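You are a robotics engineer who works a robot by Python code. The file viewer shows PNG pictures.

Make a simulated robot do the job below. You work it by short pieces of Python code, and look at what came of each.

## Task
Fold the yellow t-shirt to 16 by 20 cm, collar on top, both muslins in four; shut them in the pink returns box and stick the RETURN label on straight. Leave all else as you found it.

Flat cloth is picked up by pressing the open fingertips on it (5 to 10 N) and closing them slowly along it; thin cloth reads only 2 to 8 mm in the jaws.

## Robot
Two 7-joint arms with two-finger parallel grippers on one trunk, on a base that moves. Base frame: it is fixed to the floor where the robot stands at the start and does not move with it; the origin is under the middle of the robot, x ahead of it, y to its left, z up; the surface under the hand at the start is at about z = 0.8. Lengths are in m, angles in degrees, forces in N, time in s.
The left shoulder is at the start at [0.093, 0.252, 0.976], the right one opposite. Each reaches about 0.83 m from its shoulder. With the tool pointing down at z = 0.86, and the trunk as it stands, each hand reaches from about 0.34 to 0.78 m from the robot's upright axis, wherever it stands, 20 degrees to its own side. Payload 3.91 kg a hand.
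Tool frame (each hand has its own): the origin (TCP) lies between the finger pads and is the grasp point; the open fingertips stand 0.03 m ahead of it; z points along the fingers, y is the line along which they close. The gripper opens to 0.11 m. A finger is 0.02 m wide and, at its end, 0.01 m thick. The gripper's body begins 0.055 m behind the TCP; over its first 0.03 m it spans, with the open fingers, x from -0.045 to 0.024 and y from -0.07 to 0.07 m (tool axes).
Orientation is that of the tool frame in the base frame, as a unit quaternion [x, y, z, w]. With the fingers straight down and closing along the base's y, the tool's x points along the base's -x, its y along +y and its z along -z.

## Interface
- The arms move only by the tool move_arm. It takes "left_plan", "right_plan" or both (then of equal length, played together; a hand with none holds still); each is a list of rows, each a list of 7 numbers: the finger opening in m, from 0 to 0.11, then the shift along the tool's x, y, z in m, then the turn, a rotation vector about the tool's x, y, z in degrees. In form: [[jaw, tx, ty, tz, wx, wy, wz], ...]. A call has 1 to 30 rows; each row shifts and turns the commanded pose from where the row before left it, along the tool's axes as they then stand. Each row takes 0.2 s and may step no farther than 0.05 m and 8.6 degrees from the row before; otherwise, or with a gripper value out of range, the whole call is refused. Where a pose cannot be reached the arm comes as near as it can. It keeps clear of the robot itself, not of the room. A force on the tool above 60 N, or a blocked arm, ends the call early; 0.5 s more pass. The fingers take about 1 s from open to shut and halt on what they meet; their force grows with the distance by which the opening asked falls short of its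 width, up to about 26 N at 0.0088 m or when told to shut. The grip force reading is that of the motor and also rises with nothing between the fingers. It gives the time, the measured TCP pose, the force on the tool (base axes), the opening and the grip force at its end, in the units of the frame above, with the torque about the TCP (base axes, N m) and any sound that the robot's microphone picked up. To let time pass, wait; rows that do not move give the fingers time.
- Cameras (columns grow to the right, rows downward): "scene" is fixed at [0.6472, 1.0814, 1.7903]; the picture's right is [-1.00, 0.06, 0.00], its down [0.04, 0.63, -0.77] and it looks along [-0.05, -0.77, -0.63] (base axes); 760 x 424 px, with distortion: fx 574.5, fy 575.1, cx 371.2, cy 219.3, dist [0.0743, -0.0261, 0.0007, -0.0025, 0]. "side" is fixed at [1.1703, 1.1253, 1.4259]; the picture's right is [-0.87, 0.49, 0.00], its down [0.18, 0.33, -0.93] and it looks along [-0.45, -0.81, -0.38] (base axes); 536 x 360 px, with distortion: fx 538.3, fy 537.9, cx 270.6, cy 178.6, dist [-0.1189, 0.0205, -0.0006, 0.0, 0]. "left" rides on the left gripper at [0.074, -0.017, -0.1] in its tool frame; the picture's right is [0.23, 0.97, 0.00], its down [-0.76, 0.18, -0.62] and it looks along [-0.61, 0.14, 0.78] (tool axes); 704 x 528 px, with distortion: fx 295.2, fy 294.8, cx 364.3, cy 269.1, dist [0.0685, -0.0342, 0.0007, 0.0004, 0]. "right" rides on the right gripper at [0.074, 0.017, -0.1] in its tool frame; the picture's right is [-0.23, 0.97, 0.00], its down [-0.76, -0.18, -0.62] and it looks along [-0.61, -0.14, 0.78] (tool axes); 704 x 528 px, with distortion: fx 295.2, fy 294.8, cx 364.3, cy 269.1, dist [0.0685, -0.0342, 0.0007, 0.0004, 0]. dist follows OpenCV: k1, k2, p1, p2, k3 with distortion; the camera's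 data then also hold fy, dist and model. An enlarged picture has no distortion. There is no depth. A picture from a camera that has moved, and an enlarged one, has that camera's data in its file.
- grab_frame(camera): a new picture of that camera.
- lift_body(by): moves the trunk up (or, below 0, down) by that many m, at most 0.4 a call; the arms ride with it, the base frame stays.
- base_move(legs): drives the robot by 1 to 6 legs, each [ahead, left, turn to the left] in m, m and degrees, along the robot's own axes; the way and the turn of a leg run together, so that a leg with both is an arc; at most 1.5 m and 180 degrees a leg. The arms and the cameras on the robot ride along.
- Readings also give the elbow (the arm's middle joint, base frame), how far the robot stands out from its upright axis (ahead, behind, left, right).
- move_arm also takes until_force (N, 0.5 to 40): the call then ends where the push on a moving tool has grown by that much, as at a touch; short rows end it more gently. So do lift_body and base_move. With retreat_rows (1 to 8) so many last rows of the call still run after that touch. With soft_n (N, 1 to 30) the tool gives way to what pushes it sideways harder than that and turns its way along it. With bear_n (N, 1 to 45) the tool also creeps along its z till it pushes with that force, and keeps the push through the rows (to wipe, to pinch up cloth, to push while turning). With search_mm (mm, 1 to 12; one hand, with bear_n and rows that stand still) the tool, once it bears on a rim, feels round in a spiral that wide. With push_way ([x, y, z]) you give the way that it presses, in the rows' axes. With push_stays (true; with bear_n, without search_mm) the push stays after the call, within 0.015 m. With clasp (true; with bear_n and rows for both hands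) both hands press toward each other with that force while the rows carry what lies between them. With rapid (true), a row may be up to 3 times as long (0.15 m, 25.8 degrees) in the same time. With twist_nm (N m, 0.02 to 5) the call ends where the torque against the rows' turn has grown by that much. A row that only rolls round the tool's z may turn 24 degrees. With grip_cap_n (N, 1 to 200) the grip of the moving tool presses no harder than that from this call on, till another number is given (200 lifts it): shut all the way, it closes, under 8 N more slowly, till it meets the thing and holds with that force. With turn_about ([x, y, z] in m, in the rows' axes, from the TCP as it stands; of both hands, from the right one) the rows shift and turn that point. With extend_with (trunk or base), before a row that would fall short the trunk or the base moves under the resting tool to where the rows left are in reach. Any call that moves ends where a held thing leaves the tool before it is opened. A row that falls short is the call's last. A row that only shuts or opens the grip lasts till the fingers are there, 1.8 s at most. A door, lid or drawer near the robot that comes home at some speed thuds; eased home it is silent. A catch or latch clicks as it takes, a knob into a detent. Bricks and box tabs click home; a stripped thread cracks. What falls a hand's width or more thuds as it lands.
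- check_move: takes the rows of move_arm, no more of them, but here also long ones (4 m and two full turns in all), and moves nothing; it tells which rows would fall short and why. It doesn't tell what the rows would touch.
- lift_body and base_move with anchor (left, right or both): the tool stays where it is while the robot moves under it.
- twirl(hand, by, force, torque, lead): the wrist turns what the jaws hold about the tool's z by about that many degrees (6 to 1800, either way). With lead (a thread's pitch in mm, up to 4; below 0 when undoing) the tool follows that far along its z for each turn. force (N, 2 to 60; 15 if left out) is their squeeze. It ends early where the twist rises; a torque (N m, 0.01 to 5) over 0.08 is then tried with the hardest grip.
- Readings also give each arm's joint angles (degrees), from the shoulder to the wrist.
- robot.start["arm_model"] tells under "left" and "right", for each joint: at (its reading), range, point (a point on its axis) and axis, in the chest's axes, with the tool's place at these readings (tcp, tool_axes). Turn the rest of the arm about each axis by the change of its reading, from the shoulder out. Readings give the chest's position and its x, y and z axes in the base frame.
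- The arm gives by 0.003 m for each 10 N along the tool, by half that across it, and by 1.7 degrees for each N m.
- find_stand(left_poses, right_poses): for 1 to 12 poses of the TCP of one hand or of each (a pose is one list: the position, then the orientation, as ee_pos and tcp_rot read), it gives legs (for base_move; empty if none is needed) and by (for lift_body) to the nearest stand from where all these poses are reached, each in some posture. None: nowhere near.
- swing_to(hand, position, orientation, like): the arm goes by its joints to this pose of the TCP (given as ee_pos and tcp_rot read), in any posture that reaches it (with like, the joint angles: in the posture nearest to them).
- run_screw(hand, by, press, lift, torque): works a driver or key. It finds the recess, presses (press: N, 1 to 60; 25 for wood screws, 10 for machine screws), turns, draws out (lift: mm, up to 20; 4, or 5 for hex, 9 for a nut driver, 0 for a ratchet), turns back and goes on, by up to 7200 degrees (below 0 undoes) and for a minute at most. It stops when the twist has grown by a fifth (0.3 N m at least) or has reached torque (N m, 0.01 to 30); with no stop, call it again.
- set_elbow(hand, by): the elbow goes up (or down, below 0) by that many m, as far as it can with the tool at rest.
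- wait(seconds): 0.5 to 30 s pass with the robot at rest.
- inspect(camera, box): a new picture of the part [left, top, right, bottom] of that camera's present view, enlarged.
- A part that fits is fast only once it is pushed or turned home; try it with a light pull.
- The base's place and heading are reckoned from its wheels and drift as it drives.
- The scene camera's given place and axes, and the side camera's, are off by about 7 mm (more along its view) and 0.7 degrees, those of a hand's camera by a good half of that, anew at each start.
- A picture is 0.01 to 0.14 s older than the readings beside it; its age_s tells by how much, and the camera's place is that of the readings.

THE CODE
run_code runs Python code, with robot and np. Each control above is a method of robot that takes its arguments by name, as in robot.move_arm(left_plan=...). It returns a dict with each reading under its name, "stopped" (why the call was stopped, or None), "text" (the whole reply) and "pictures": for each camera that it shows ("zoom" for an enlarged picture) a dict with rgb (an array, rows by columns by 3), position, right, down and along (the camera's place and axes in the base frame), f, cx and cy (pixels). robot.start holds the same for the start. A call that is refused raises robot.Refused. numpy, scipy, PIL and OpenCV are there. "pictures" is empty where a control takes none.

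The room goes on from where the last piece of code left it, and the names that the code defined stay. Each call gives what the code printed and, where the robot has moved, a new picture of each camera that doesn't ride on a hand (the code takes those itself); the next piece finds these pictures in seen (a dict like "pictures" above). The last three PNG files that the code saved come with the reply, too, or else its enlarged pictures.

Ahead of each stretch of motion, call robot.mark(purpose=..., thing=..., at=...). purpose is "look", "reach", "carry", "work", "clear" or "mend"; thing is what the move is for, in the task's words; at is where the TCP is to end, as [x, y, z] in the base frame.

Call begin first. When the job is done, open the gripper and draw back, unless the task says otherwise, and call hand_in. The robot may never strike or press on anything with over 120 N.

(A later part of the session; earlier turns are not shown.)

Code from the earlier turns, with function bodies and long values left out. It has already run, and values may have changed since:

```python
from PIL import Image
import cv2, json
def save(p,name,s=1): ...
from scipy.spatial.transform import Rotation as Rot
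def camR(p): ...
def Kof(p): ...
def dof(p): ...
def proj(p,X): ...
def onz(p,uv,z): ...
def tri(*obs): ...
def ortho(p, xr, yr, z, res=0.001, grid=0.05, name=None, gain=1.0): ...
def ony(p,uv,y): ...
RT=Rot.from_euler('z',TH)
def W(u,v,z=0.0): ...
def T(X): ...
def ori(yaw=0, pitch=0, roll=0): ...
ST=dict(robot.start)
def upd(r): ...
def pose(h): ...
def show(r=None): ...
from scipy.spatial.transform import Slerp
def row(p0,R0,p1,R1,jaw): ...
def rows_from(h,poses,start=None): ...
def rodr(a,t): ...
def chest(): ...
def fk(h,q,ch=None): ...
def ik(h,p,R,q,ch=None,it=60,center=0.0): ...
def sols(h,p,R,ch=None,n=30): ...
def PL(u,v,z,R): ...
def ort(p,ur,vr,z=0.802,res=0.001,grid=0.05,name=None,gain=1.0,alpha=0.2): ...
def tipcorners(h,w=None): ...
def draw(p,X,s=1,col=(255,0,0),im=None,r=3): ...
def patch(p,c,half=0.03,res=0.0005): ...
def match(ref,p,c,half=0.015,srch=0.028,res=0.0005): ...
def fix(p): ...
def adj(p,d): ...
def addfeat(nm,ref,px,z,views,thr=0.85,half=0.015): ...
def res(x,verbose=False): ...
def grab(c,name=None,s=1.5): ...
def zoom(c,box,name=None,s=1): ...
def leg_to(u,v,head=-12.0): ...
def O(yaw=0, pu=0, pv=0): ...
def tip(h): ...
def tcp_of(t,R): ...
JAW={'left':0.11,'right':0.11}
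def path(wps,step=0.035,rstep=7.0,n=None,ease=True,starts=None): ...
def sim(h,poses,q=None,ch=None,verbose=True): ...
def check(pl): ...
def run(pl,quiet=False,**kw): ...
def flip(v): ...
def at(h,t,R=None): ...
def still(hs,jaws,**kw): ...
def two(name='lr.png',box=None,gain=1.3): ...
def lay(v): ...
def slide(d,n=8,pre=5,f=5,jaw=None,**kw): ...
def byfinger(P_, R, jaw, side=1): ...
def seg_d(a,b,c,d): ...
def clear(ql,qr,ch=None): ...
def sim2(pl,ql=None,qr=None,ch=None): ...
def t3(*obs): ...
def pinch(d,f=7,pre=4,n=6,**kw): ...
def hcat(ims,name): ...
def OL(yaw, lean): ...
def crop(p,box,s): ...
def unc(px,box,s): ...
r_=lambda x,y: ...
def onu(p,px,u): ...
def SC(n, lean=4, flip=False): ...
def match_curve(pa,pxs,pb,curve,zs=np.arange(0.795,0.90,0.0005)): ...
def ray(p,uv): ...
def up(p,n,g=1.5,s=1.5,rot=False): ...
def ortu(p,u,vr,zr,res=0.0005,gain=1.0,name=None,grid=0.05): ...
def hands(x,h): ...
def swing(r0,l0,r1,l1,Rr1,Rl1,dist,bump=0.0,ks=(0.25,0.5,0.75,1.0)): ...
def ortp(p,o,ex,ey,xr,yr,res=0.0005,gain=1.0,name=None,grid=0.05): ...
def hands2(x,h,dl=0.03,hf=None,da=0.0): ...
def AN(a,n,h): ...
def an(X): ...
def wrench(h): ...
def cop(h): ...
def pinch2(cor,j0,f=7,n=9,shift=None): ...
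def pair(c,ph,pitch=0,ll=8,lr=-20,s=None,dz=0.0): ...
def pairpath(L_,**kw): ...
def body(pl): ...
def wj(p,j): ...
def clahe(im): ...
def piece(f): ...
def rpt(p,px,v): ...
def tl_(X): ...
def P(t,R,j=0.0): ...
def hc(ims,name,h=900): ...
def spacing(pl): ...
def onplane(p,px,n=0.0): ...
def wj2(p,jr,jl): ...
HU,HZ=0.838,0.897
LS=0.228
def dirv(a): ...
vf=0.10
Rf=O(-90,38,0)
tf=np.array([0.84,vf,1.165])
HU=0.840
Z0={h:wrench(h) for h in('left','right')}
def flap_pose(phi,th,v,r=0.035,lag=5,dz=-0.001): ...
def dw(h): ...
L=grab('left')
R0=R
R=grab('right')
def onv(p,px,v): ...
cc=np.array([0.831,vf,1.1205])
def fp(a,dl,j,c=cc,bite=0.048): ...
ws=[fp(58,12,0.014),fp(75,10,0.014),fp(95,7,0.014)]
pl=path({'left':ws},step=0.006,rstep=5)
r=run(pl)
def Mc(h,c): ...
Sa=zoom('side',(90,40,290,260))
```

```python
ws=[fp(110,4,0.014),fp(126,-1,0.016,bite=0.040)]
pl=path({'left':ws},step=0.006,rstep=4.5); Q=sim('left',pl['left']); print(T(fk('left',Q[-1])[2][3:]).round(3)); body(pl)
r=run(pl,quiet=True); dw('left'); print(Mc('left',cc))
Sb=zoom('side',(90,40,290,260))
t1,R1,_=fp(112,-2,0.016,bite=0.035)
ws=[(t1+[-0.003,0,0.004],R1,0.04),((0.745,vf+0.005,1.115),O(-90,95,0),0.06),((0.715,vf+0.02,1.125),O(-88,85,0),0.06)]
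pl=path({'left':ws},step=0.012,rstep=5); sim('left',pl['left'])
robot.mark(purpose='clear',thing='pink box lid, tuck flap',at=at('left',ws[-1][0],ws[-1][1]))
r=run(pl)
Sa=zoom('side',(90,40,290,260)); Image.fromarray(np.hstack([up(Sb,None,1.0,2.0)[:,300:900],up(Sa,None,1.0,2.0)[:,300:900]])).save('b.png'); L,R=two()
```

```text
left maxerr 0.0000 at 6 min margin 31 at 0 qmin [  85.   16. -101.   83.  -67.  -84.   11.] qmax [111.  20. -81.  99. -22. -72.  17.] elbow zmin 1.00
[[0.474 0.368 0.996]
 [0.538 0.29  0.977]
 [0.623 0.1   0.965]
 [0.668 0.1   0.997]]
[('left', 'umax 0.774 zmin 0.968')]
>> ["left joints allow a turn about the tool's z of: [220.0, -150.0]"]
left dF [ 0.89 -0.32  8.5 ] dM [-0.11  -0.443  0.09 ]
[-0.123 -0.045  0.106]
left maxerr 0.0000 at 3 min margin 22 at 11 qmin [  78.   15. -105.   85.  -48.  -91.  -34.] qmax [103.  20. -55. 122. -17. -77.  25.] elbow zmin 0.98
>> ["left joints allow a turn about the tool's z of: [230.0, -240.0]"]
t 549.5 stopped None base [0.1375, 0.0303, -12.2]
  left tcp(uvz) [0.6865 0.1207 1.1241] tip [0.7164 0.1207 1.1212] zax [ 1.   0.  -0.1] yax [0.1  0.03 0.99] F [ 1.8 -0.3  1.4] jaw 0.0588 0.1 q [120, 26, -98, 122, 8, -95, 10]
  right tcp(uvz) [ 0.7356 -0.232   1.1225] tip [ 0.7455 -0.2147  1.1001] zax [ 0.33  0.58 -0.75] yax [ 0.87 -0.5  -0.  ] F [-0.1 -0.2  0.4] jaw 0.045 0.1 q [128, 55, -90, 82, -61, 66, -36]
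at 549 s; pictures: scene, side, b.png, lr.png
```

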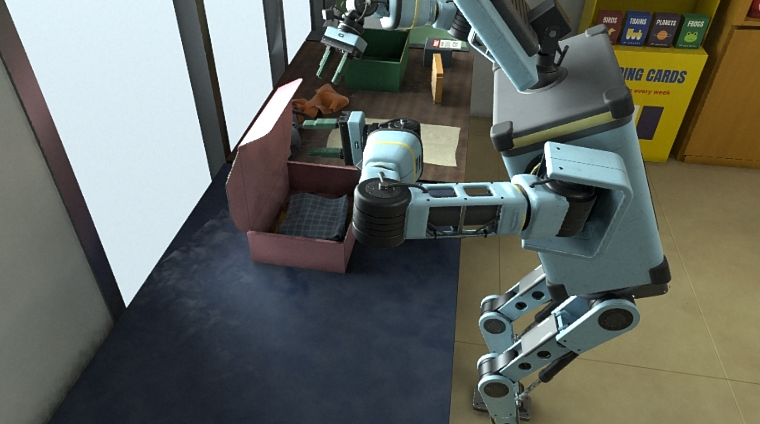

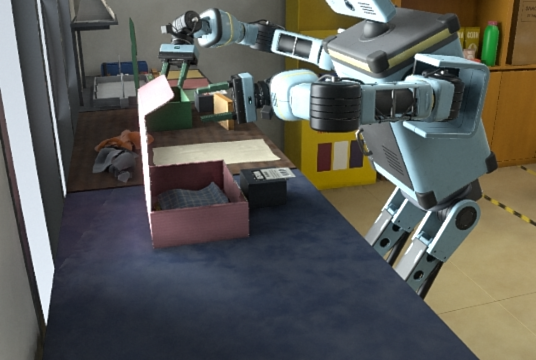

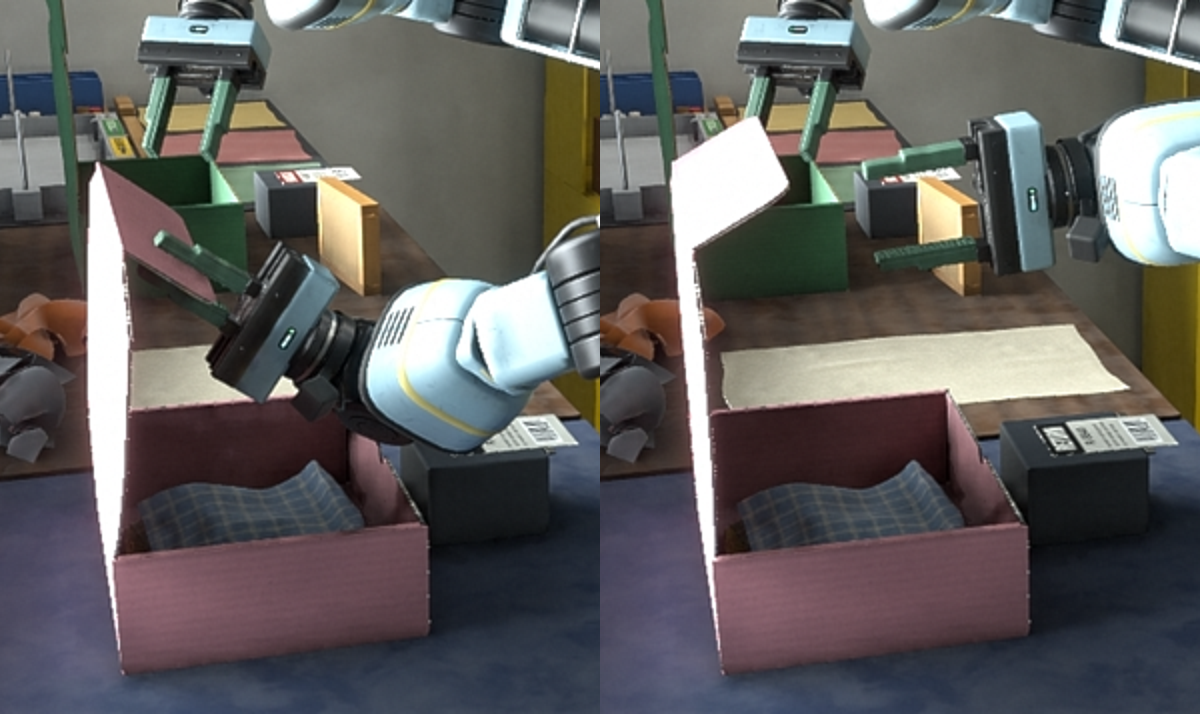

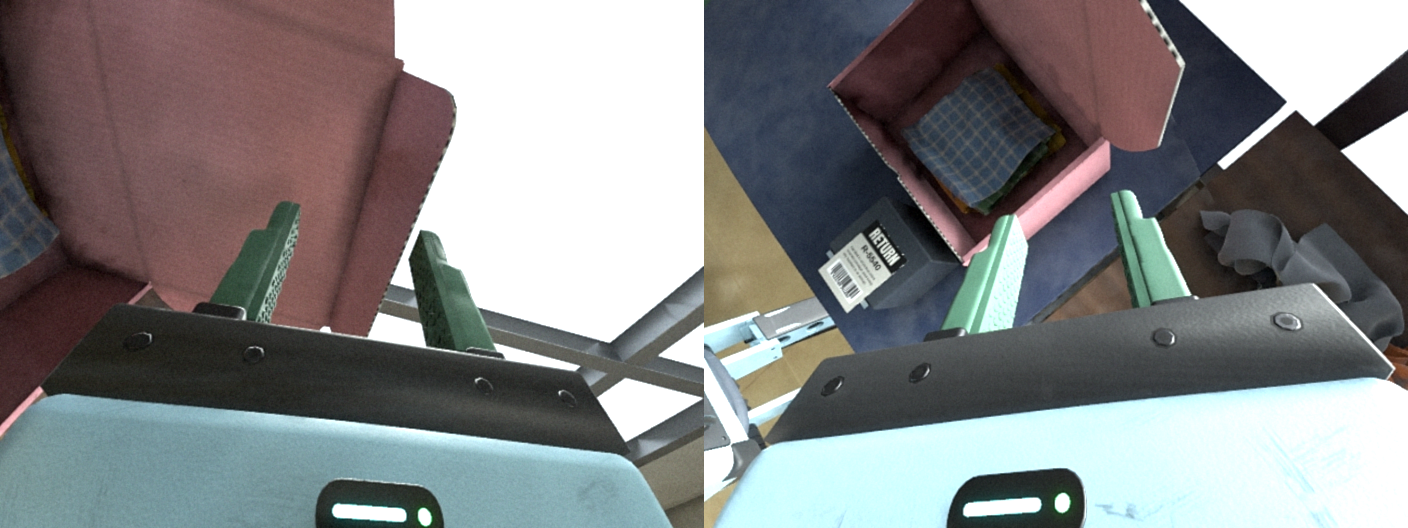

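```python
for nm,px,v in[('hinge',(717-300,557),0.19),('crease',(694-300,248),0.19),('flap end',(790-300,186),0.186),('front rim',(1028-300,524),0.198)]: print(nm,onv(Sa,np.array(px)/2,v))
# box frame in the hands' coordinates: hinge line from the right camera's plan view
im=ort(R,(0.56,0.90),(-0.16,0.24),z=0.893,res=0.0005,grid=0.02,gain=1.4); Image.fromarray(im).save('o.png')
BO=np.array([0.848,0.043,0.896]); BA=-1.2
RB=Rot.from_euler('z',BA,degrees=True)
def lidpt(phi,s,w,y): return BO+RB.apply(s*dirv(phi)+w*dirv(phi+90)+np.array([0,y,0]))
def wing_pose(side,al,phi,lam=45,wt=0.042,st=0.143,camup=True,lag=0.0,back=0.0):
    sg=1 if side=='left' else -1
    def e(a): return np.sin(np.radians(a))*dirv(phi+90)+sg*np.cos(np.radians(a))*np.array([0,1.,0])
    d=dirv(phi); c=BO+RB.apply(np.array([0,sg*0.149,0])); 
    mid=0.062*e(al)+st*d; ee=e(al+lag); o=np.sin(np.radians(lam))*ee+np.cos(np.radians(lam))*d; n=-np.cos(np.radians(lam))*ee+np.sin(np.radians(lam))*d
    t=c+RB.apply(mid+(wt-0.062)*ee+back*o); zt=-o; xt=n if camup else -n
    M=np.stack([xt,np.cross(zt,xt),zt],1); return t,RT*RB*Rot.from_matrix(M)
for camup in(True,False):
    print('camup',camup)
    sq=[(30,0,0,0.09),(30,0,0,0),(55,0,8,0),(80,2,9,0),(97,6,9,0),(97,25,9,0),(97,46,9,0)]
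    wl=[(*wing_pose('left',a,p,camup=camup,lag=l,back=b),0.01) for a,p,l,b in sq]; wr=[(*wing_pose('right',a,p,lag=l,back=b),0.01) for a,p,l,b in sq]
    pl=path({'left':wl,'right':wr},step=0.03,rstep=8); A_,B_=sim2(pl); print(A_[::5].round()); 
    r=robot.check_move(left_plan=rows_from('left',[P(*s) for s in wl]),right_plan=rows_from('right',[P(*s) for s in wr])); print(r['text'])
```

```text
hinge [0.8463 0.19   0.8934]
crease [0.8429 0.19   1.1243]
flap end [0.7753 0.186  1.1614]
front rim [0.6146 0.198  0.8924]
camup True
left maxerr 0.0081 at 33 min margin 0 at 10 qmin [ 111.    4. -147.   65. -164.  -92. -114.] qmax [161.  67. -85. 129.  76. 102. 162.] elbow zmin 1.14
right maxerr 0.0086 at 35 min margin 0 at 33 qmin [ 110.    6. -147.   68. -164.   54.  -36.] qmax [134.  55. -70. 118. -63. 104. 162.] elbow zmin 1.14
clear min 0.076 at 35 of 36
[[ 118.   30.  -96.  124.    5.  -92.    4.]
 [ 111.   62.  -88.  126.    9.  -40.  -38.]
 [ 161.   53. -147.  105.   41.   10.  -79.]
 [ 132.   50. -101.   78.  -49.   52.  -34.]
 [ 116.   38.  -85.   68.  -69.   56.  -32.]
 [ 118.   40.  -88.   94. -118.   58.   45.]
 [ 123.   28. -101.  103. -142.   83.   99.]
 [ 132.    4. -147.  114. -164.  102.  162.]]
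left hand would fall short: row 7 (row 7: joint 3, 5 at its end (1 is at the shoulder); short by 0.006 m and 2.0 degrees; another posture of the arm reaches the last pose; with extend_with the robot looks for a place from which the rows are in reach)
right hand would fall short: row 7 (row 7: joint 3, 5 at its end (1 is at the shoulder); short by 0.007 m and 2.0 degrees; another posture of the arm reaches the last pose; with extend_with the robot looks for a place from which the rows are in reach)
camup False
left maxerr 0.0000 at 19 min margin 19 at 1 qmin [ 75.  27. -93.  65. -35. -94. -36.] qmax [118.  53. -59. 125. 101. -62.  99.] elbow zmin 0.96
right maxerr 0.0086 at 29 min margin 0 at 27 qmin [ 110.    6. -147.   68. -164.   54.  -36.] qmax [134.  55. -72. 118. -63. 104. 162.] elbow zmin 1.14
clear min 0.082 at 29 of 30
[[118.  30. -93. 124.  10. -92.   7.]
 [113.  53. -71. 113.  57. -66.  -9.]
 [110.  44. -61.  75.  99. -74. -33.]
 [103.  37. -61.  75.  87. -64. -17.]
 [105.  35. -70.  96.  49. -73.  49.]
 [103.  30. -84. 110.  16. -92.  93.]]
right hand would fall short: row 7 (row 7: joint 3, 5 at its end (1 is at the shoulder); short by 0.007 m and 2.0 degrees; another posture of the arm reaches the last pose; with extend_with the robot looks for a place from which the rows are in reach)
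at 549 s; pictures: scene, side, o.png
```

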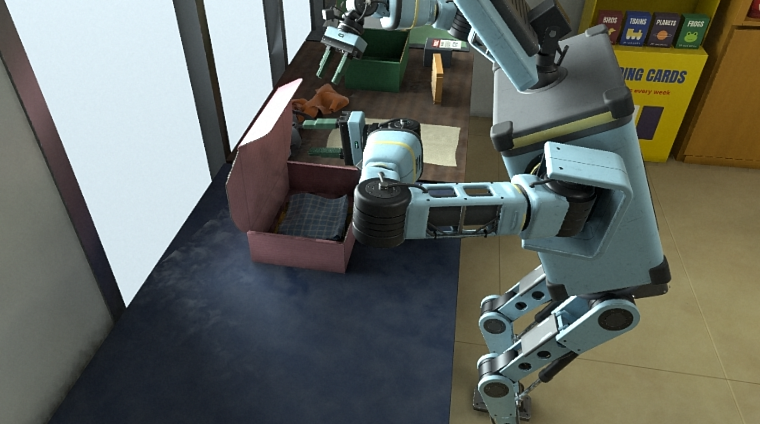

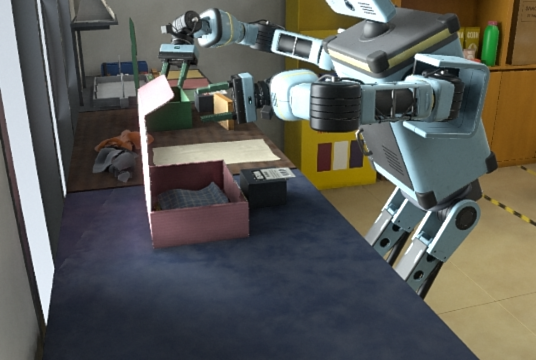

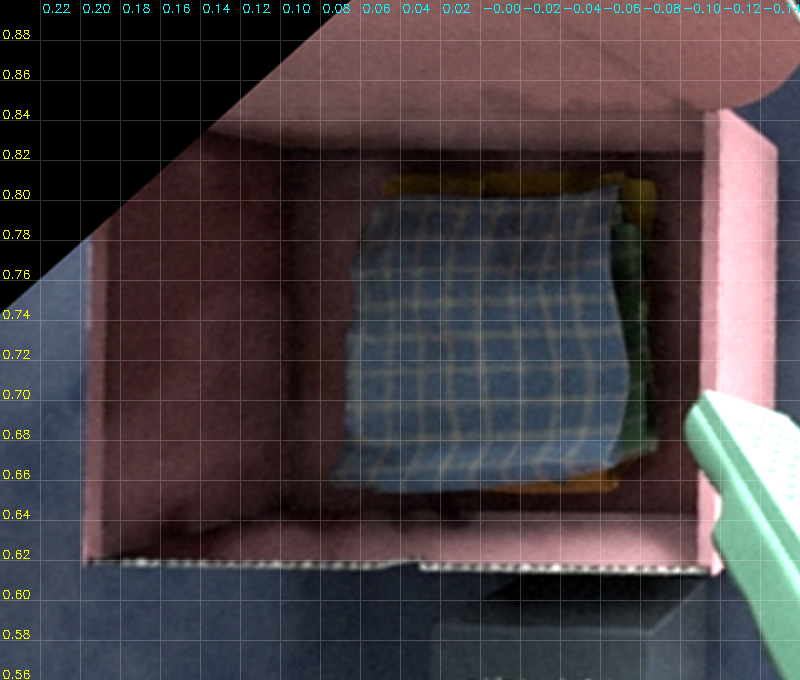

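```python
BO=np.array([0.848,0.044,0.896]); BA=-1.0; RB=Rot.from_euler('z',BA,degrees=True)
sq=[(30,0,0,0.10),(30,0,0,0),(55,0,8,0),(80,2,9,0),(97,6,9,0),(97,25,9,0),(97,46,9,0)]
wl=[(*wing_pose('left',a,p,camup=False,lag=l,back=b),0.01) for a,p,l,b in sq]; wr=[(*wing_pose('right',a,p,camup=False,lag=l,back=b),0.01) for a,p,l,b in sq]
print(wr[0][0],wl[0][0])
q0=np.array(ST['right_joint angles'],float)
for g in ([128,55,-90,82,119,-66,-36],[110,44,-61,75,99,-74,-33],[128,55,-90,82,-61,66,-170],[128,55,-90,82,-61,66,144]):
    q,e,mg,pts=ik('right',tcp_of(wr[0][0],wr[0][1]),wr[0][1],np.array(g,float),None,it=60,center=0.15); print('start',q.round(),round(e,4),round(mg))
    pl=path({'right':wr[1:]},step=0.03,rstep=8,starts={'right':wr[0]}); Q=sim('right',pl['right'],q); print(Q[-1].round())
    if g[4]==119: qr=q
for s in np.linspace(0,1,9):
    p_,Rm,pts,_=fk('right',q0+(qr-q0)*s); print(round(s,2),'tip',T(p_+Rm@[0,0,0.03]).round(3),'cam',T(p_+Rm@[0.074,0.017,-0.1]).round(3),'elbow',T(pts[3]).round(3),'wrist',T(pts[5]).round(3))
```

```text
[ 0.7873493  -0.20158921  1.10971068] [0.79595719 0.29155629 1.10971068]
start [112.  46. -63.  72. 105. -75. -34.] 0.0 40
right maxerr 0.0000 at 7 min margin 20 at 17 qmin [ 74.  29. -86.  67. -36. -95. -35.] qmax [110.  45. -60. 118. 103. -62. 100.] elbow zmin 0.97
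[ 74.  32. -79. 116. -36. -91.  98.]
start [108.  45. -56.  72. 101. -78. -33.] 0.0 37
right maxerr 0.0000 at 12 min margin 20 at 17 qmin [ 74.  29. -85.  67. -36. -95. -34.] qmax [108.  43. -56. 118. 100. -63.  99.] elbow zmin 0.96
[ 74.  32. -79. 116. -36. -90.  98.]
start [ 101.   41.  -43.   73.  -88.   85. -172.] 0.2126 0
right maxerr 0.2211 at 3 min margin 0 at 0 qmin [  99.    6. -147.   68. -164.   54. -172.] qmax [134.  44. -43. 118. -89. 104. -18.] elbow zmin 1.09
[ 132.    6. -147.  116. -164.  104.  -18.]
start [124.  49. -86.  72. -61.  66. 142.] 0.0 30
right maxerr 0.3251 at 14 min margin 0 at 6 qmin [  25.  -23. -105.   67. -164.   21.  137.] qmax [130.  47.   9. 128. -62.  99. 172.] elbow zmin 0.85
[  25.  -23.    9.  119. -164.   21.  137.]
0.0 tip [ 0.746 -0.215  1.1  ] cam [ 0.745 -0.251  1.247] elbow [ 0.392 -0.453  1.201] wrist [ 0.673 -0.342  1.264]
0.12 tip [ 0.773 -0.157  1.187] cam [ 0.757 -0.258  1.298] elbow [ 0.398 -0.449  1.196] wrist [ 0.677 -0.339  1.267]
0.25 tip [ 0.806 -0.155  1.275] cam [ 0.774 -0.292  1.328] elbow [ 0.404 -0.445  1.191] wrist [ 0.682 -0.336  1.269]
0.38 tip [ 0.847 -0.197  1.329] cam [ 0.79  -0.336  1.326] elbow [ 0.409 -0.441  1.186] wrist [ 0.686 -0.335  1.27 ]
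0.5 tip [ 0.887 -0.253  1.33 ] cam [ 0.8   -0.37   1.292] elbow [ 0.415 -0.437  1.18 ] wrist [ 0.691 -0.333  1.271]
0.62 tip [ 0.911 -0.292  1.28 ] cam [ 0.797 -0.382  1.24 ] elbow [ 0.42  -0.432  1.174] wrist [ 0.695 -0.333  1.271]
0.75 tip [ 0.905 -0.292  1.205] cam [ 0.777 -0.369  1.189] elbow [ 0.424 -0.428  1.167] wrist [ 0.699 -0.333  1.27 ]
0.88 tip [ 0.863 -0.255  1.139] cam [ 0.742 -0.342  1.157] elbow [ 0.429 -0.424  1.16 ] wrist [ 0.703 -0.333  1.268]
1.0 tip [ 0.787 -0.202  1.11 ] cam [ 0.698 -0.316  1.149] elbow [ 0.432 -0.42   1.153] wrist [ 0.707 -0.335  1.265]
at 549 s; pictures: none, as the robot has not moved
```

```python
def WP(side,al,phi,lag,back=0.0): return wing_pose(side,al,phi,camup=False,lag=lag,back=back)
tl,Rl=WP('left',0,1,30,0.10); tr,Rr=WP('right',0,1,30,0.11); print(tl,tr)
qr,e,mg,_=ik('right',tcp_of(tr,Rr),Rr,qr,None,it=60,center=0.15)
for s in np.linspace(0,1,17)[[1,2,3,13,14,15,16]]:
    p_,Rm,pts,_=fk('right',q0+(qr-q0)*s); print(round(s,2),'tip',T(p_+Rm@[0,0,0.03]).round(3))
sl=Slerp([0,1],Rot.concatenate([pose('left')[1],Rl]))
pl=path({'left':[((0.725,0.21,1.125),sl(0.4),0.056),((0.775,0.285,1.12),sl(0.8),0.055),(tl,Rl,0.055)]},step=0.028,rstep=7.5); sim('left',pl['left']); r=check(pl)
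if 'every row' in r['text']:
    robot.mark(purpose='reach',thing='pink box lid, left wing',at=at('left',tl,Rl))
    run(pl,quiet=True)
    robot.mark(purpose='reach',thing='pink box lid, right wing',at=at('right',tr,Rr))
    r=upd(robot.swing_to(hand='right',position=at('right',tr,Rr),orientation=[float(x) for x in Rr.as_quat()],like=[float(x) for x in qr])); show()
    L,R=two()
    def over(p,pts,name=None,g=1.3):
        im=np.ascontiguousarray(np.clip(p['rgb']*g,0,255).astype(np.uint8))
        for poly in pts:
            uv=proj(p,RT.apply(np.array(poly)))
            for a,b in zip(uv[:-1],uv[1:]):
                if min(a.min(),b.min())>-5000: cv2.line(im,tuple(int(x) for x in a.round()),tuple(int(x) for x in b.round()),(0,255,0),1)
        return im
    WS=[(0,0.005),(0.013,0.03),(0.033,0.048),(0.063,0.068),(0.103,0.087),(0.15,0.087),(0.193,0.087),(0.224,0),(0.15,0),(0.07,0),(0,0)]
    def wing_poly(sg,al,phi): return [lidpt(phi,s,w*np.sin(np.radians(al)),sg*(0.149+w*np.cos(np.radians(al)))) for s,w in WS]
    Image.fromarray(np.hstack([over(L,[wing_poly(1,0,1)]),over(R,[wing_poly(-1,0,1)])])).save('lr.png')
```

```text
[0.8233721  0.29938545 1.10923562] [ 0.81070956 -0.21642932  1.1162439 ]
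0.06 tip [ 0.763 -0.18   1.144]
0.12 tip [ 0.78  -0.159  1.194]
0.19 tip [ 0.798 -0.153  1.243]
0.81 tip [ 0.907 -0.301  1.174]
0.88 tip [ 0.883 -0.275  1.144]
0.94 tip [ 0.85  -0.246  1.124]
1.0 tip [ 0.811 -0.216  1.116]
left maxerr 0.0000 at 5 min margin 19 at 2 qmin [110.  29. -93.  61.   9. -93. -41.] qmax [118.  53. -58. 125. 101. -66.   7.] elbow zmin 1.15
every row is in reach
>> ["left joints allow a turn about the tool's z of: [130.0, -220.0]"]
t 557.5 stopped None base [0.1375, 0.0303, -12.2]
  left tcp(uvz) [0.8116 0.3183 1.1299] tip [0.8223 0.2996 1.1091] zax [ 0.36 -0.62 -0.69] yax [0.87 0.49 0.01] F [-0.2 -0.1  0.1] jaw 0.0559 0.0 q [116, 41, -70, 61, 110, -73, -42]
  right tcp(uvz) [ 0.7995 -0.2351  1.1372] tip [ 0.8108 -0.217   1.1162] zax [ 0.38  0.6  -0.7 ] yax [-0.86  0.51 -0.02] F [-0.1  0.3  0.7] jaw 0.045 0.1 q [112, 43, -60, 63, 104, -78, -40]
at 557 s; pictures: scene, side, lr.png
```

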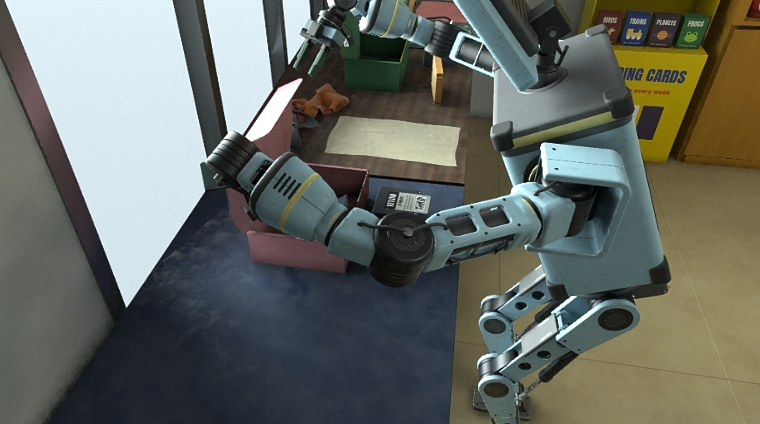

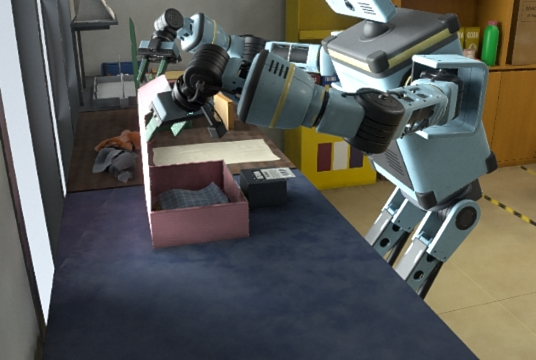

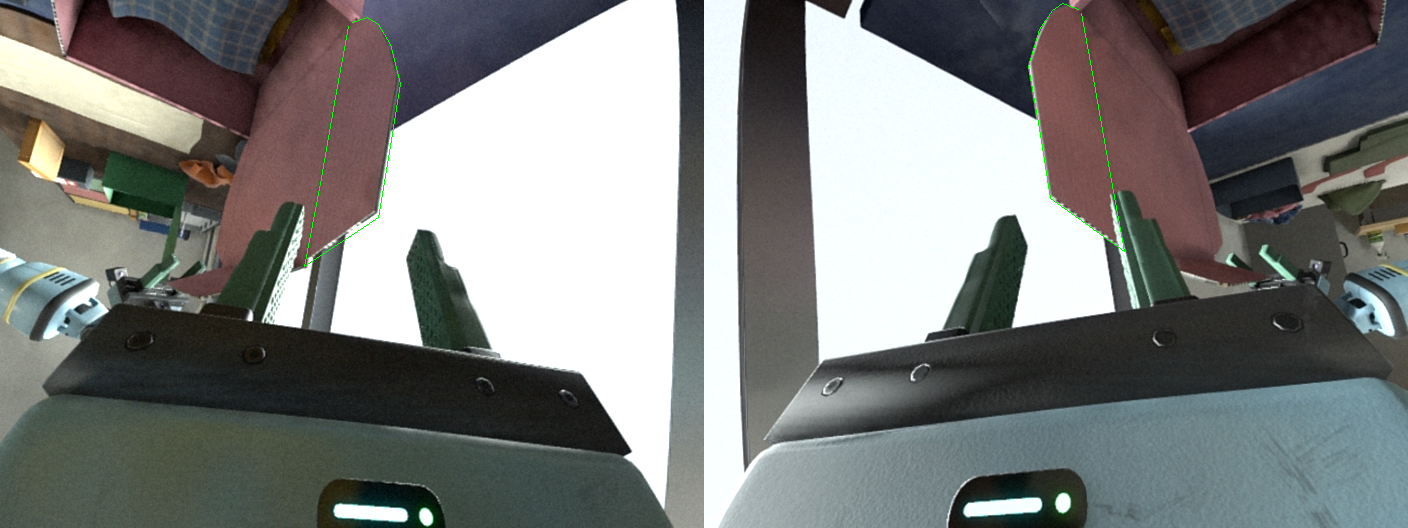

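```python
OFF={'left':np.array([0,-0.002,0.0]),'right':np.zeros(3)}
def WPs(sq): return {h:[(WP(h,a,p,l,b)[0]+OFF[h],WP(h,a,p,l,b)[1],j) for a,p,l,b,j in sq] for h in('left','right')}
w=WPs([(0,1,30,0.05,0.055),(0,1,30,0,0.055)])
pl=path(w,step=0.022); robot.mark(purpose='reach',thing='pink box lid, wings',at=at('left',*w['left'][-1][:2])); run(pl,quiet=True)
Z0={h:wrench(h) for h in('left','right')}
w=WPs([(4,1,26,0,0.036),(14,1,17,0,0.019),(24,1,11,0,0.012),(40,1,10,0,0.012),(60,1,10,0,0.012)])
pl=path(w,step=0.0055,rstep=4.5); print(len(pl['left']),[round(float(p[2]),3) for p in pl['left']]); sim2(pl)
robot.mark(purpose='work',thing='pink box lid (fold the wings in)',at=at('left',*w['left'][-1][:2])); r=run(pl); dw('left'); dw('right')
L,R=two(); Image.fromarray(np.hstack([over(L,[wing_poly(1,60,1)]),over(R,[wing_poly(-1,60,1)])])).save('lr.png')
```

```text
>> ["left joints allow a turn about the tool's z of: [130.0, -220.0]", "right joints allow a turn about the tool's z of: [220.0, -130.0]"]
14 [0.045, 0.032, 0.024, 0.017, 0.013, 0.012, 0.012, 0.012, 0.012, 0.012, 0.012, 0.012, 0.012, 0.012]
left maxerr 0.0000 at 1 min margin 48 at 2 qmin [103.  31. -69.  55.  57. -67. -43.] qmax [110.  40. -62.  94. 105. -61.  34.] elbow zmin 1.11
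right maxerr 0.0000 at 5 min margin 45 at 1 qmin [100.  33. -65.  57.  56. -70. -41.] qmax [105.  42. -58.  96.  98. -63.  33.] elbow zmin 1.10
clear min 0.236 at 13 of 14
>> ["left joints allow a turn about the tool's z of: [170.0, -170.0]", "right joints allow a turn about the tool's z of: [170.0, -170.0]", 'stopped in row 9 (right hand): the held thing left the tool; the commanded pose is now the measured one']
t 561.3 stopped stopped in row 9 (right hand): the held thing left the tool; the commanded pose is now the measured one base [0.1375, 0.0303, -12.2]
  left tcp(uvz) [0.8084 0.2418 1.0597] tip [0.8245 0.2275 1.0387] zax [ 0.54 -0.47 -0.7 ] yax [0.67 0.74 0.01] F [-1.1  1.7  1.2] jaw 0.013 4.0 q [114, 42, -82, 82, 89, -51, -2]
  right tcp(uvz) [ 0.802  -0.1541  1.0589] tip [ 0.8185 -0.1403  1.0381] zax [ 0.55  0.46 -0.69] yax [-0.65  0.76 -0.01] F [ 0.5 -1.3  0.2] jaw 0.0125 1.0 q [105, 43, -68, 84, 83, -58, -2]
left dF [-0.74  1.58  1.  ] dM [ 0.055  0.175 -0.23 ]
right dF [ 0.49 -1.33 -0.4 ] dM [-0.024  0.015  0.   ]
at 562 s; pictures: scene, side, lr.png
```

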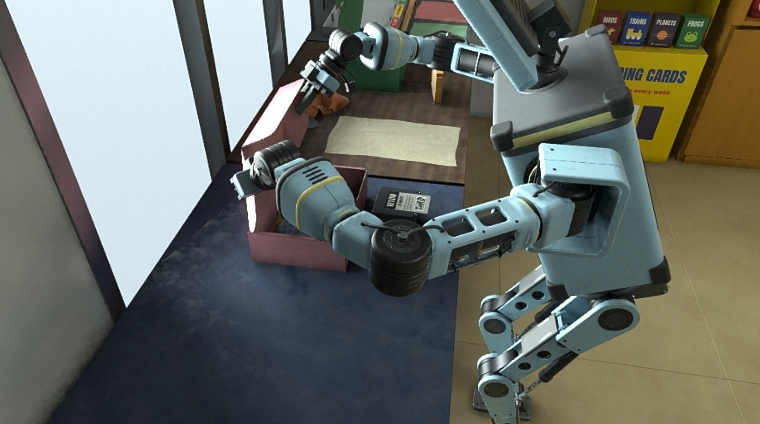

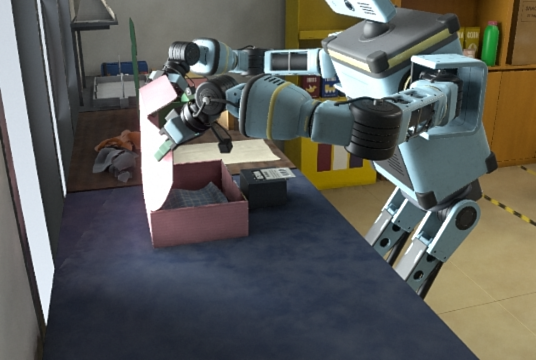

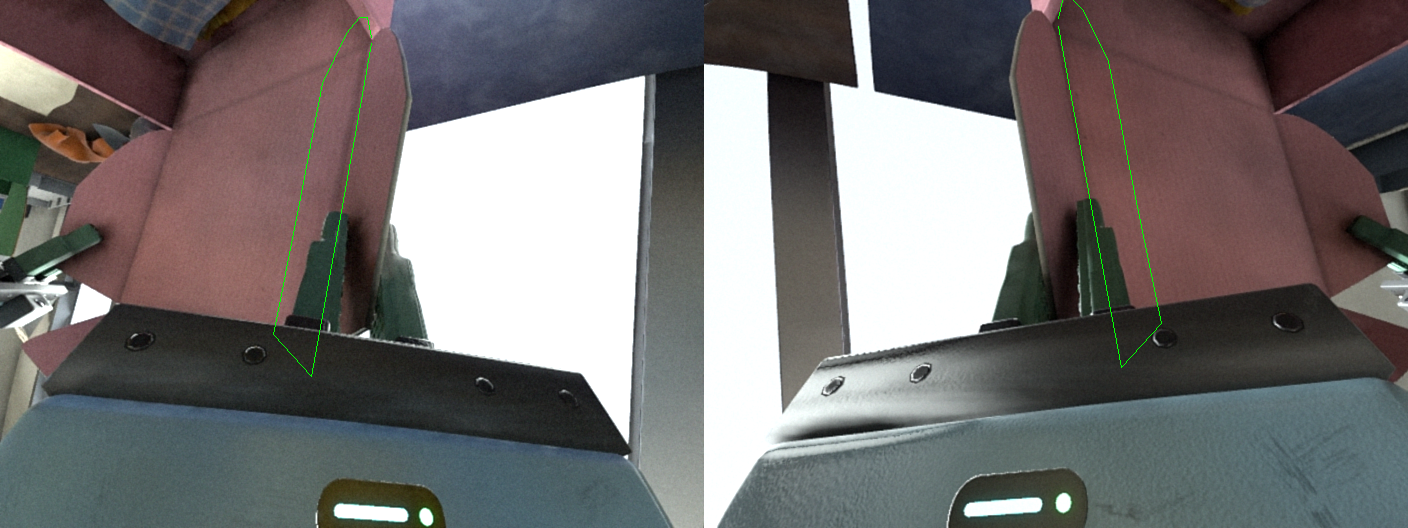

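```python
JAW['left']=JAW['right']=0.013
w=WPs([(46,2,11,0,0.015),(62,2,11,0,0.016),(80,3,10,0,0.016),(97,5,8,0,0.016)])
# the outer finger does the pushing: keep its face on the wing as the fork widens
def outer(h,t,R_,d): 
    y=T(R_.apply([0,1,0])); sg=1 if h=='left' else -1
    return t+y*d*(1 if h=='left' else -1)
for h in w: print(h,T(w[h][-1][1].apply([0,1,0])).round(2))
w={h:[(outer(h,t,R_,d),R_,j) for (t,R_,j),d in zip(w[h],(0,0.0,0.001,0.002))] for h in w}
pl=path(w,step=0.0055,rstep=4.5); sim2(pl)
robot.mark(purpose='work',thing='pink box lid (fold the wings in)',at=at('left',*w['left'][-1][:2])); r=run(pl); dw('left'); dw('right')
L,R=two(); Image.fromarray(np.hstack([over(L,[wing_poly(1,97,5)]),over(R,[wing_poly(-1,97,5)])])).save('lr.png')
```

```text
left [-0.24  0.97 -0.02]
right [0.27 0.96 0.02]
left maxerr 0.0000 at 10 min margin 26 at 14 qmin [108.  27. -82.  84.  38. -89.   2.] qmax [113.  42. -75.  98.  85. -52.  81.] elbow zmin 1.13
right maxerr 0.0000 at 4 min margin 25 at 14 qmin [104.  29. -80.  86.  38. -90.   1.] qmax [111.  44. -68. 100.  80. -58.  81.] elbow zmin 1.11
clear min 0.095 at 14 of 15
>> ["left joints allow a turn about the tool's z of: [280.0, -150.0]", "right joints allow a turn about the tool's z of: [150.0, -280.0]"]
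t 565.4 stopped None base [0.1375, 0.0303, -12.2]
  left tcp(uvz) [0.7737 0.186  1.0543] tip [0.7961 0.1912 1.035 ] zax [ 0.75  0.17 -0.64] yax [-0.24  0.97 -0.02] F [0.7 1.5 1.9] jaw 0.0172 0.6 q [118, 27, -89, 96, 43, -85, 86]
  right tcp(uvz) [ 0.7684 -0.098   1.0545] tip [ 0.7906 -0.1038  1.0352] zax [ 0.74 -0.19 -0.64] yax [0.27 0.96 0.03] F [ 0.1 -1.4  1.1] jaw 0.0161 1.0 q [107, 29, -76, 99, 35, -92, 79]
left dF [1.04 1.35 1.7 ] dM [-0.048  0.276  0.   ]
right dF [ 0.1  -1.41  0.5 ] dM [0.076 0.026 0.03 ]
at 565 s; pictures: scene, side, lr.png
```

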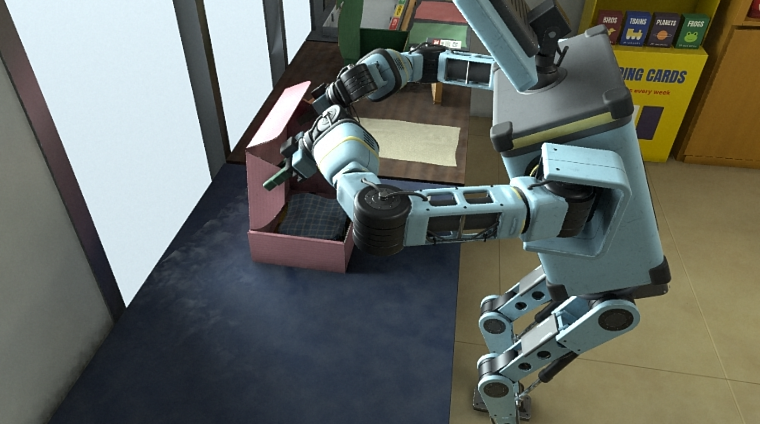

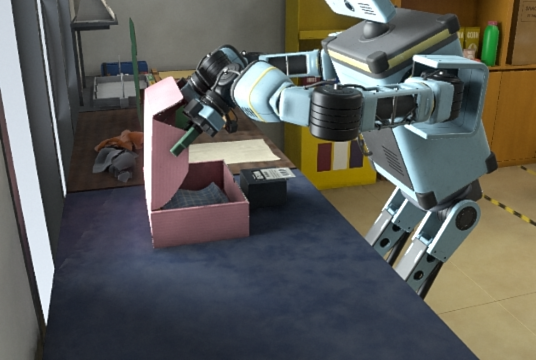

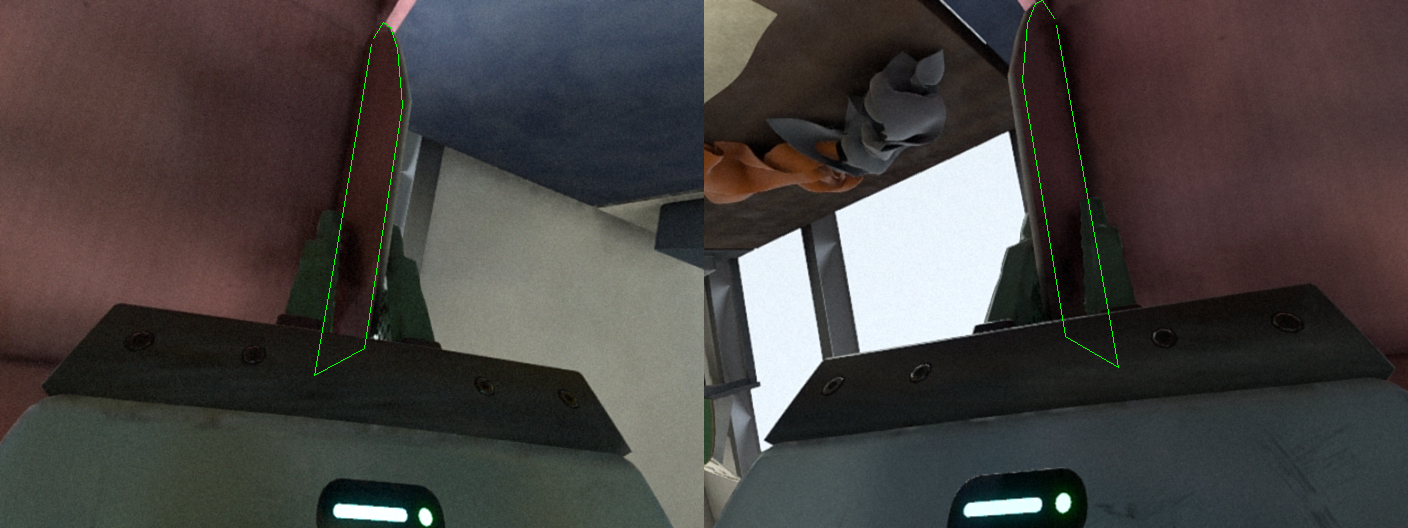

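```python
def fit_wing(p,sg,px,s=0.103,w=0.087,phis=np.arange(-2,60,0.5)):
    best=min(((np.linalg.norm(proj(p,W(*lidpt(ph,s,w*np.sin(np.radians(al)),sg*(0.149+w*np.cos(np.radians(al))))))-px),al,ph) for al in np.arange(80,112,0.5) for ph in phis)); print(best); return best
fit_wing(L,1,np.array((409,102))); fit_wing(R,-1,np.array((1010-704,76)))
w=WPs([(101,10,5,0,0.016),(102,18,4,0,0.016),(102,27,4,0,0.016)])
w={h:[(outer(h,t,R_,0.002),R_,j) for (t,R_,j) in w[h]] for h in w}
pl=path(w,step=0.008,rstep=3.5); print(len(pl['left'])); sim2(pl)
robot.mark(purpose='work',thing='pink box lid (lower it by the wings)',at=at('left',*w['left'][-1][:2])); r=run(pl); dw('left'); dw('right')
L,R=two(); Image.fromarray(np.hstack([over(L,[wing_poly(1,100,27)],g=1.8),over(R,[wing_poly(-1,100,27)],g=1.8)])).save('lr.png')
Sa=zoom('side',(110,70,290,260)); up(Sa,'b.png',1.1,2.0);
```

```text
(np.float64(1.6787314629578125), np.float64(95.5), np.float64(5.5))
(np.float64(0.9387545762625247), np.float64(95.0), np.float64(6.0))
9
left maxerr 0.0000 at 4 min margin 20 at 8 qmin [ 99.  27. -89.  98.   4. -95.  87.] qmax [117.  30. -86. 114.  41. -86.  98.] elbow zmin 1.07
right maxerr 0.0000 at 1 min margin 20 at 8 qmin [ 96.  29. -85. 100.   3. -95.  81.] qmax [108.  32. -78. 116.  35. -92.  96.] elbow zmin 1.06
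clear min 0.079 at 6 of 9
>> ["left joints allow a turn about the tool's z of: [320.0, -140.0]", "right joints allow a turn about the tool's z of: [140.0, -320.0]"]
t 567.6 stopped None base [0.1375, 0.0303, -12.2]
  left tcp(uvz) [0.7194 0.1824 1.0133] tip [0.7473 0.1876 1.0036] zax [ 0.93  0.17 -0.32] yax [-0.23  0.97 -0.13] F [ 1.7 -0.2  1.2] jaw 0.0169 0.0 q [111, 30, -99, 114, 11, -93, 108]
  right tcp(uvz) [ 0.7149 -0.0909  1.0142] tip [ 0.7426 -0.0973  1.0044] zax [ 0.92 -0.21 -0.33] yax [0.26 0.96 0.12] F [-0.3 -0.1  0.8] jaw 0.0156 0.0 q [100, 33, -87, 116, 5, -95, 98]
left dF [ 2.   -0.29  1.  ] dM [-0.032  0.249  0.05 ]
right dF [-0.29 -0.06  0.2 ] dM [0.08  0.058 0.   ]
at 568 s; pictures: scene, side, lr.png, b.png
```

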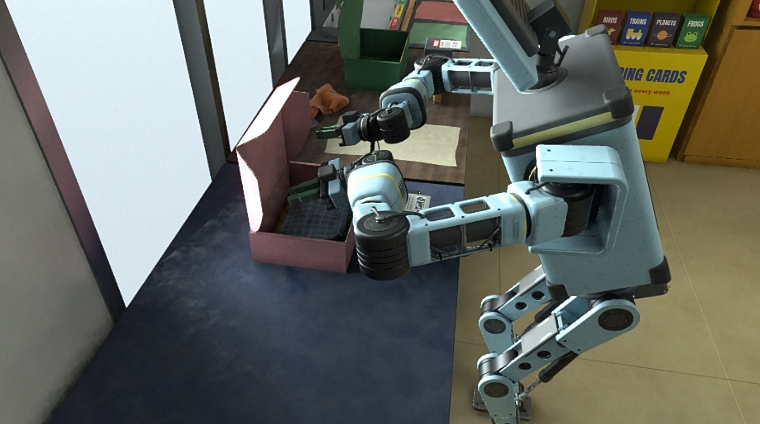

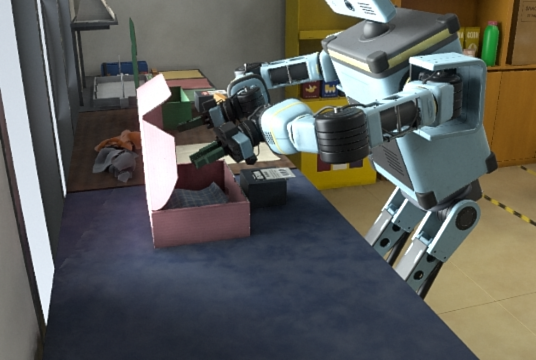

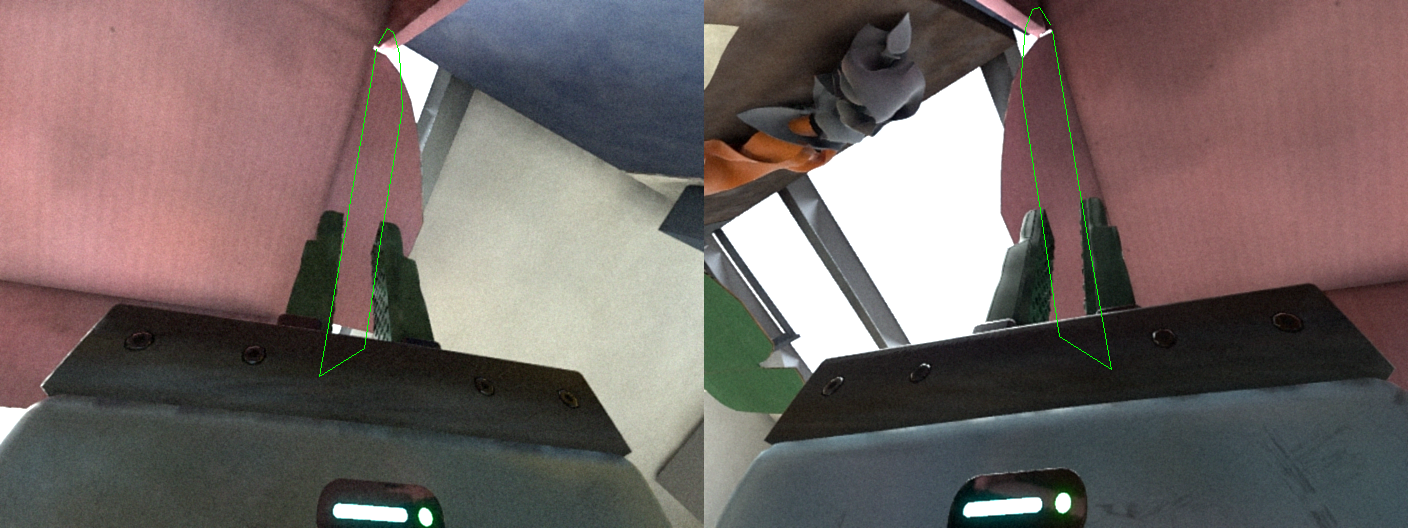

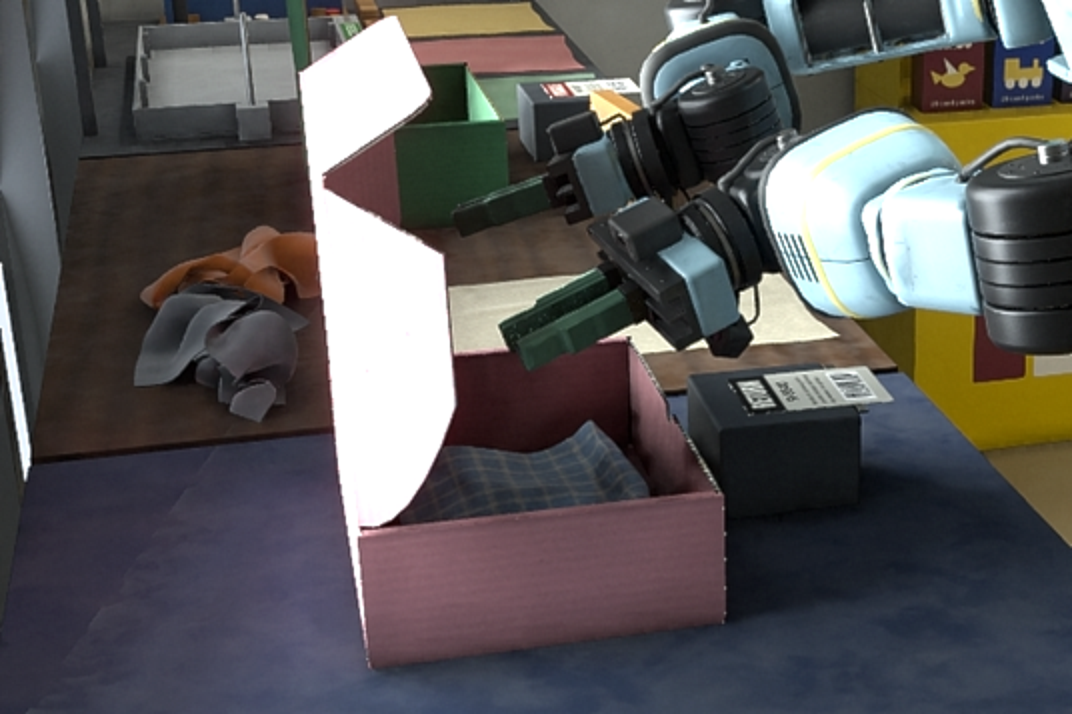

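```python
Zl=zoom('left',(270,0,510,340)); Zr=zoom('right',(220,0,460,340))
Image.fromarray(np.hstack([up(Zl,None,1.5,1.4)[:,230:760],up(Zr,None,1.5,1.4)[:,230:760]])).save('a.png')
for nm,px,v in[('hinge',(360,531),0.19),('crease',(324,181),0.19),('flap end',(431,101),0.186),('front rim',(723,494),0.198)]: print(nm,onv(Sa,np.array(px)/2,v))
t3((Sa,(444/2,254/2)),(L,(423,221))); t3((Sa,(455/2,407/2)),(L,(416,126)))
print(T(L['position']),T(R['position']))
```

```text
hinge [0.8451 0.19   0.8942]
crease [0.8475 0.19   1.1197]
flap end [0.7823 0.186  1.1617]
front rim [0.6127 0.198  0.8922]
[0.7791 0.2228 1.0327] [0.0448, 0.0448]
[0.7762 0.201  0.9579] [0.0164, 0.0164]
[0.60809691 0.13598564 0.97486201] [ 0.60912869 -0.0395023   0.98160041]
at 568 s; pictures: a.png
```

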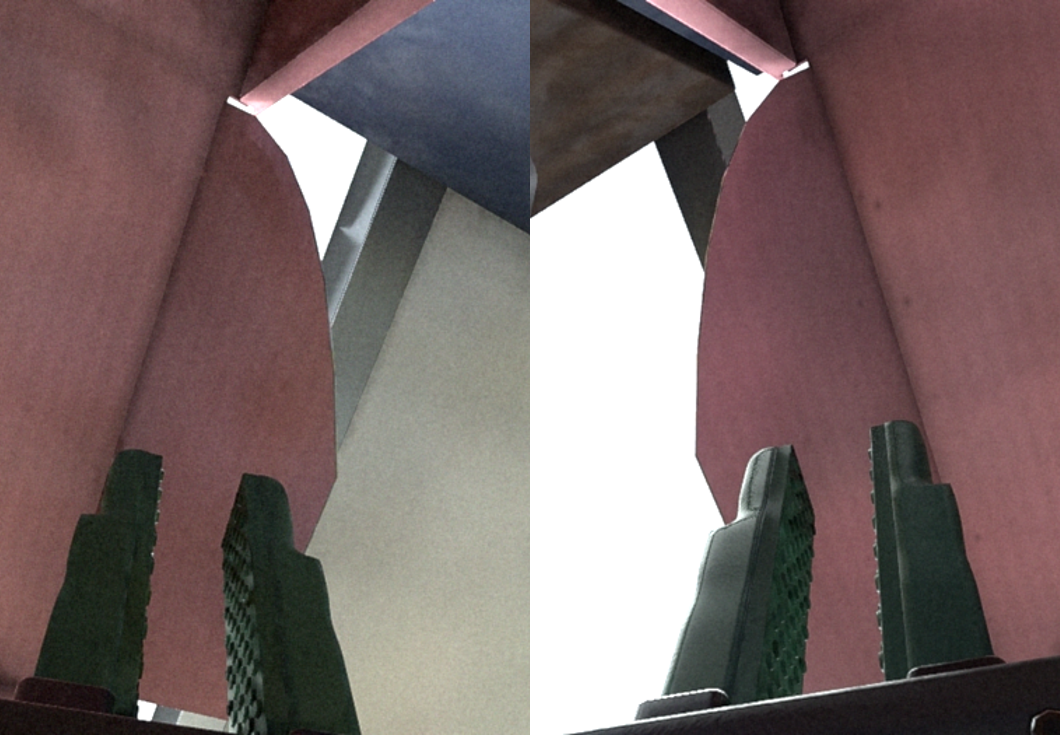

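```python
BO=np.array([0.8465,0.044,0.896])
def wpt(sg,al,ph,s,w): return lidpt(ph,s,w*np.sin(np.radians(al)),sg*(0.149+w*np.cos(np.radians(al))))
def fitw(obs,sg,phis=np.arange(-4,4,0.5),als=np.arange(30,112,0.5)):
    best=min(((sum(np.linalg.norm(proj(p,W(*wpt(sg,al,ph,s,w)))-np.array(px))**2 for p,px,s,w in obs)**0.5,al,ph) for al in als for ph in phis)); print(np.round(best,2)); return best
fitw([(L,(423,221),0.193,0.087)],1,[-0.5]); fitw([(R,(1001-704,213),0.193,0.087)],-1,[-0.5]); fitw([(Sa,(444/2,254/2),0.193,0.087),(Sa,(455/2,407/2),0.103,0.087)],1)
Image.fromarray(np.hstack([over(L,[wing_poly(1,58,-0.5)],g=1.8),over(R,[wing_poly(-1,58,-0.5)],g=1.8)])).save('lr.png')
```

```text
[111.23  30.    -0.5 ]
[113.77  30.    -0.5 ]
[ 2.04 43.5   0.5 ]
at 568 s; pictures: lr.png
```

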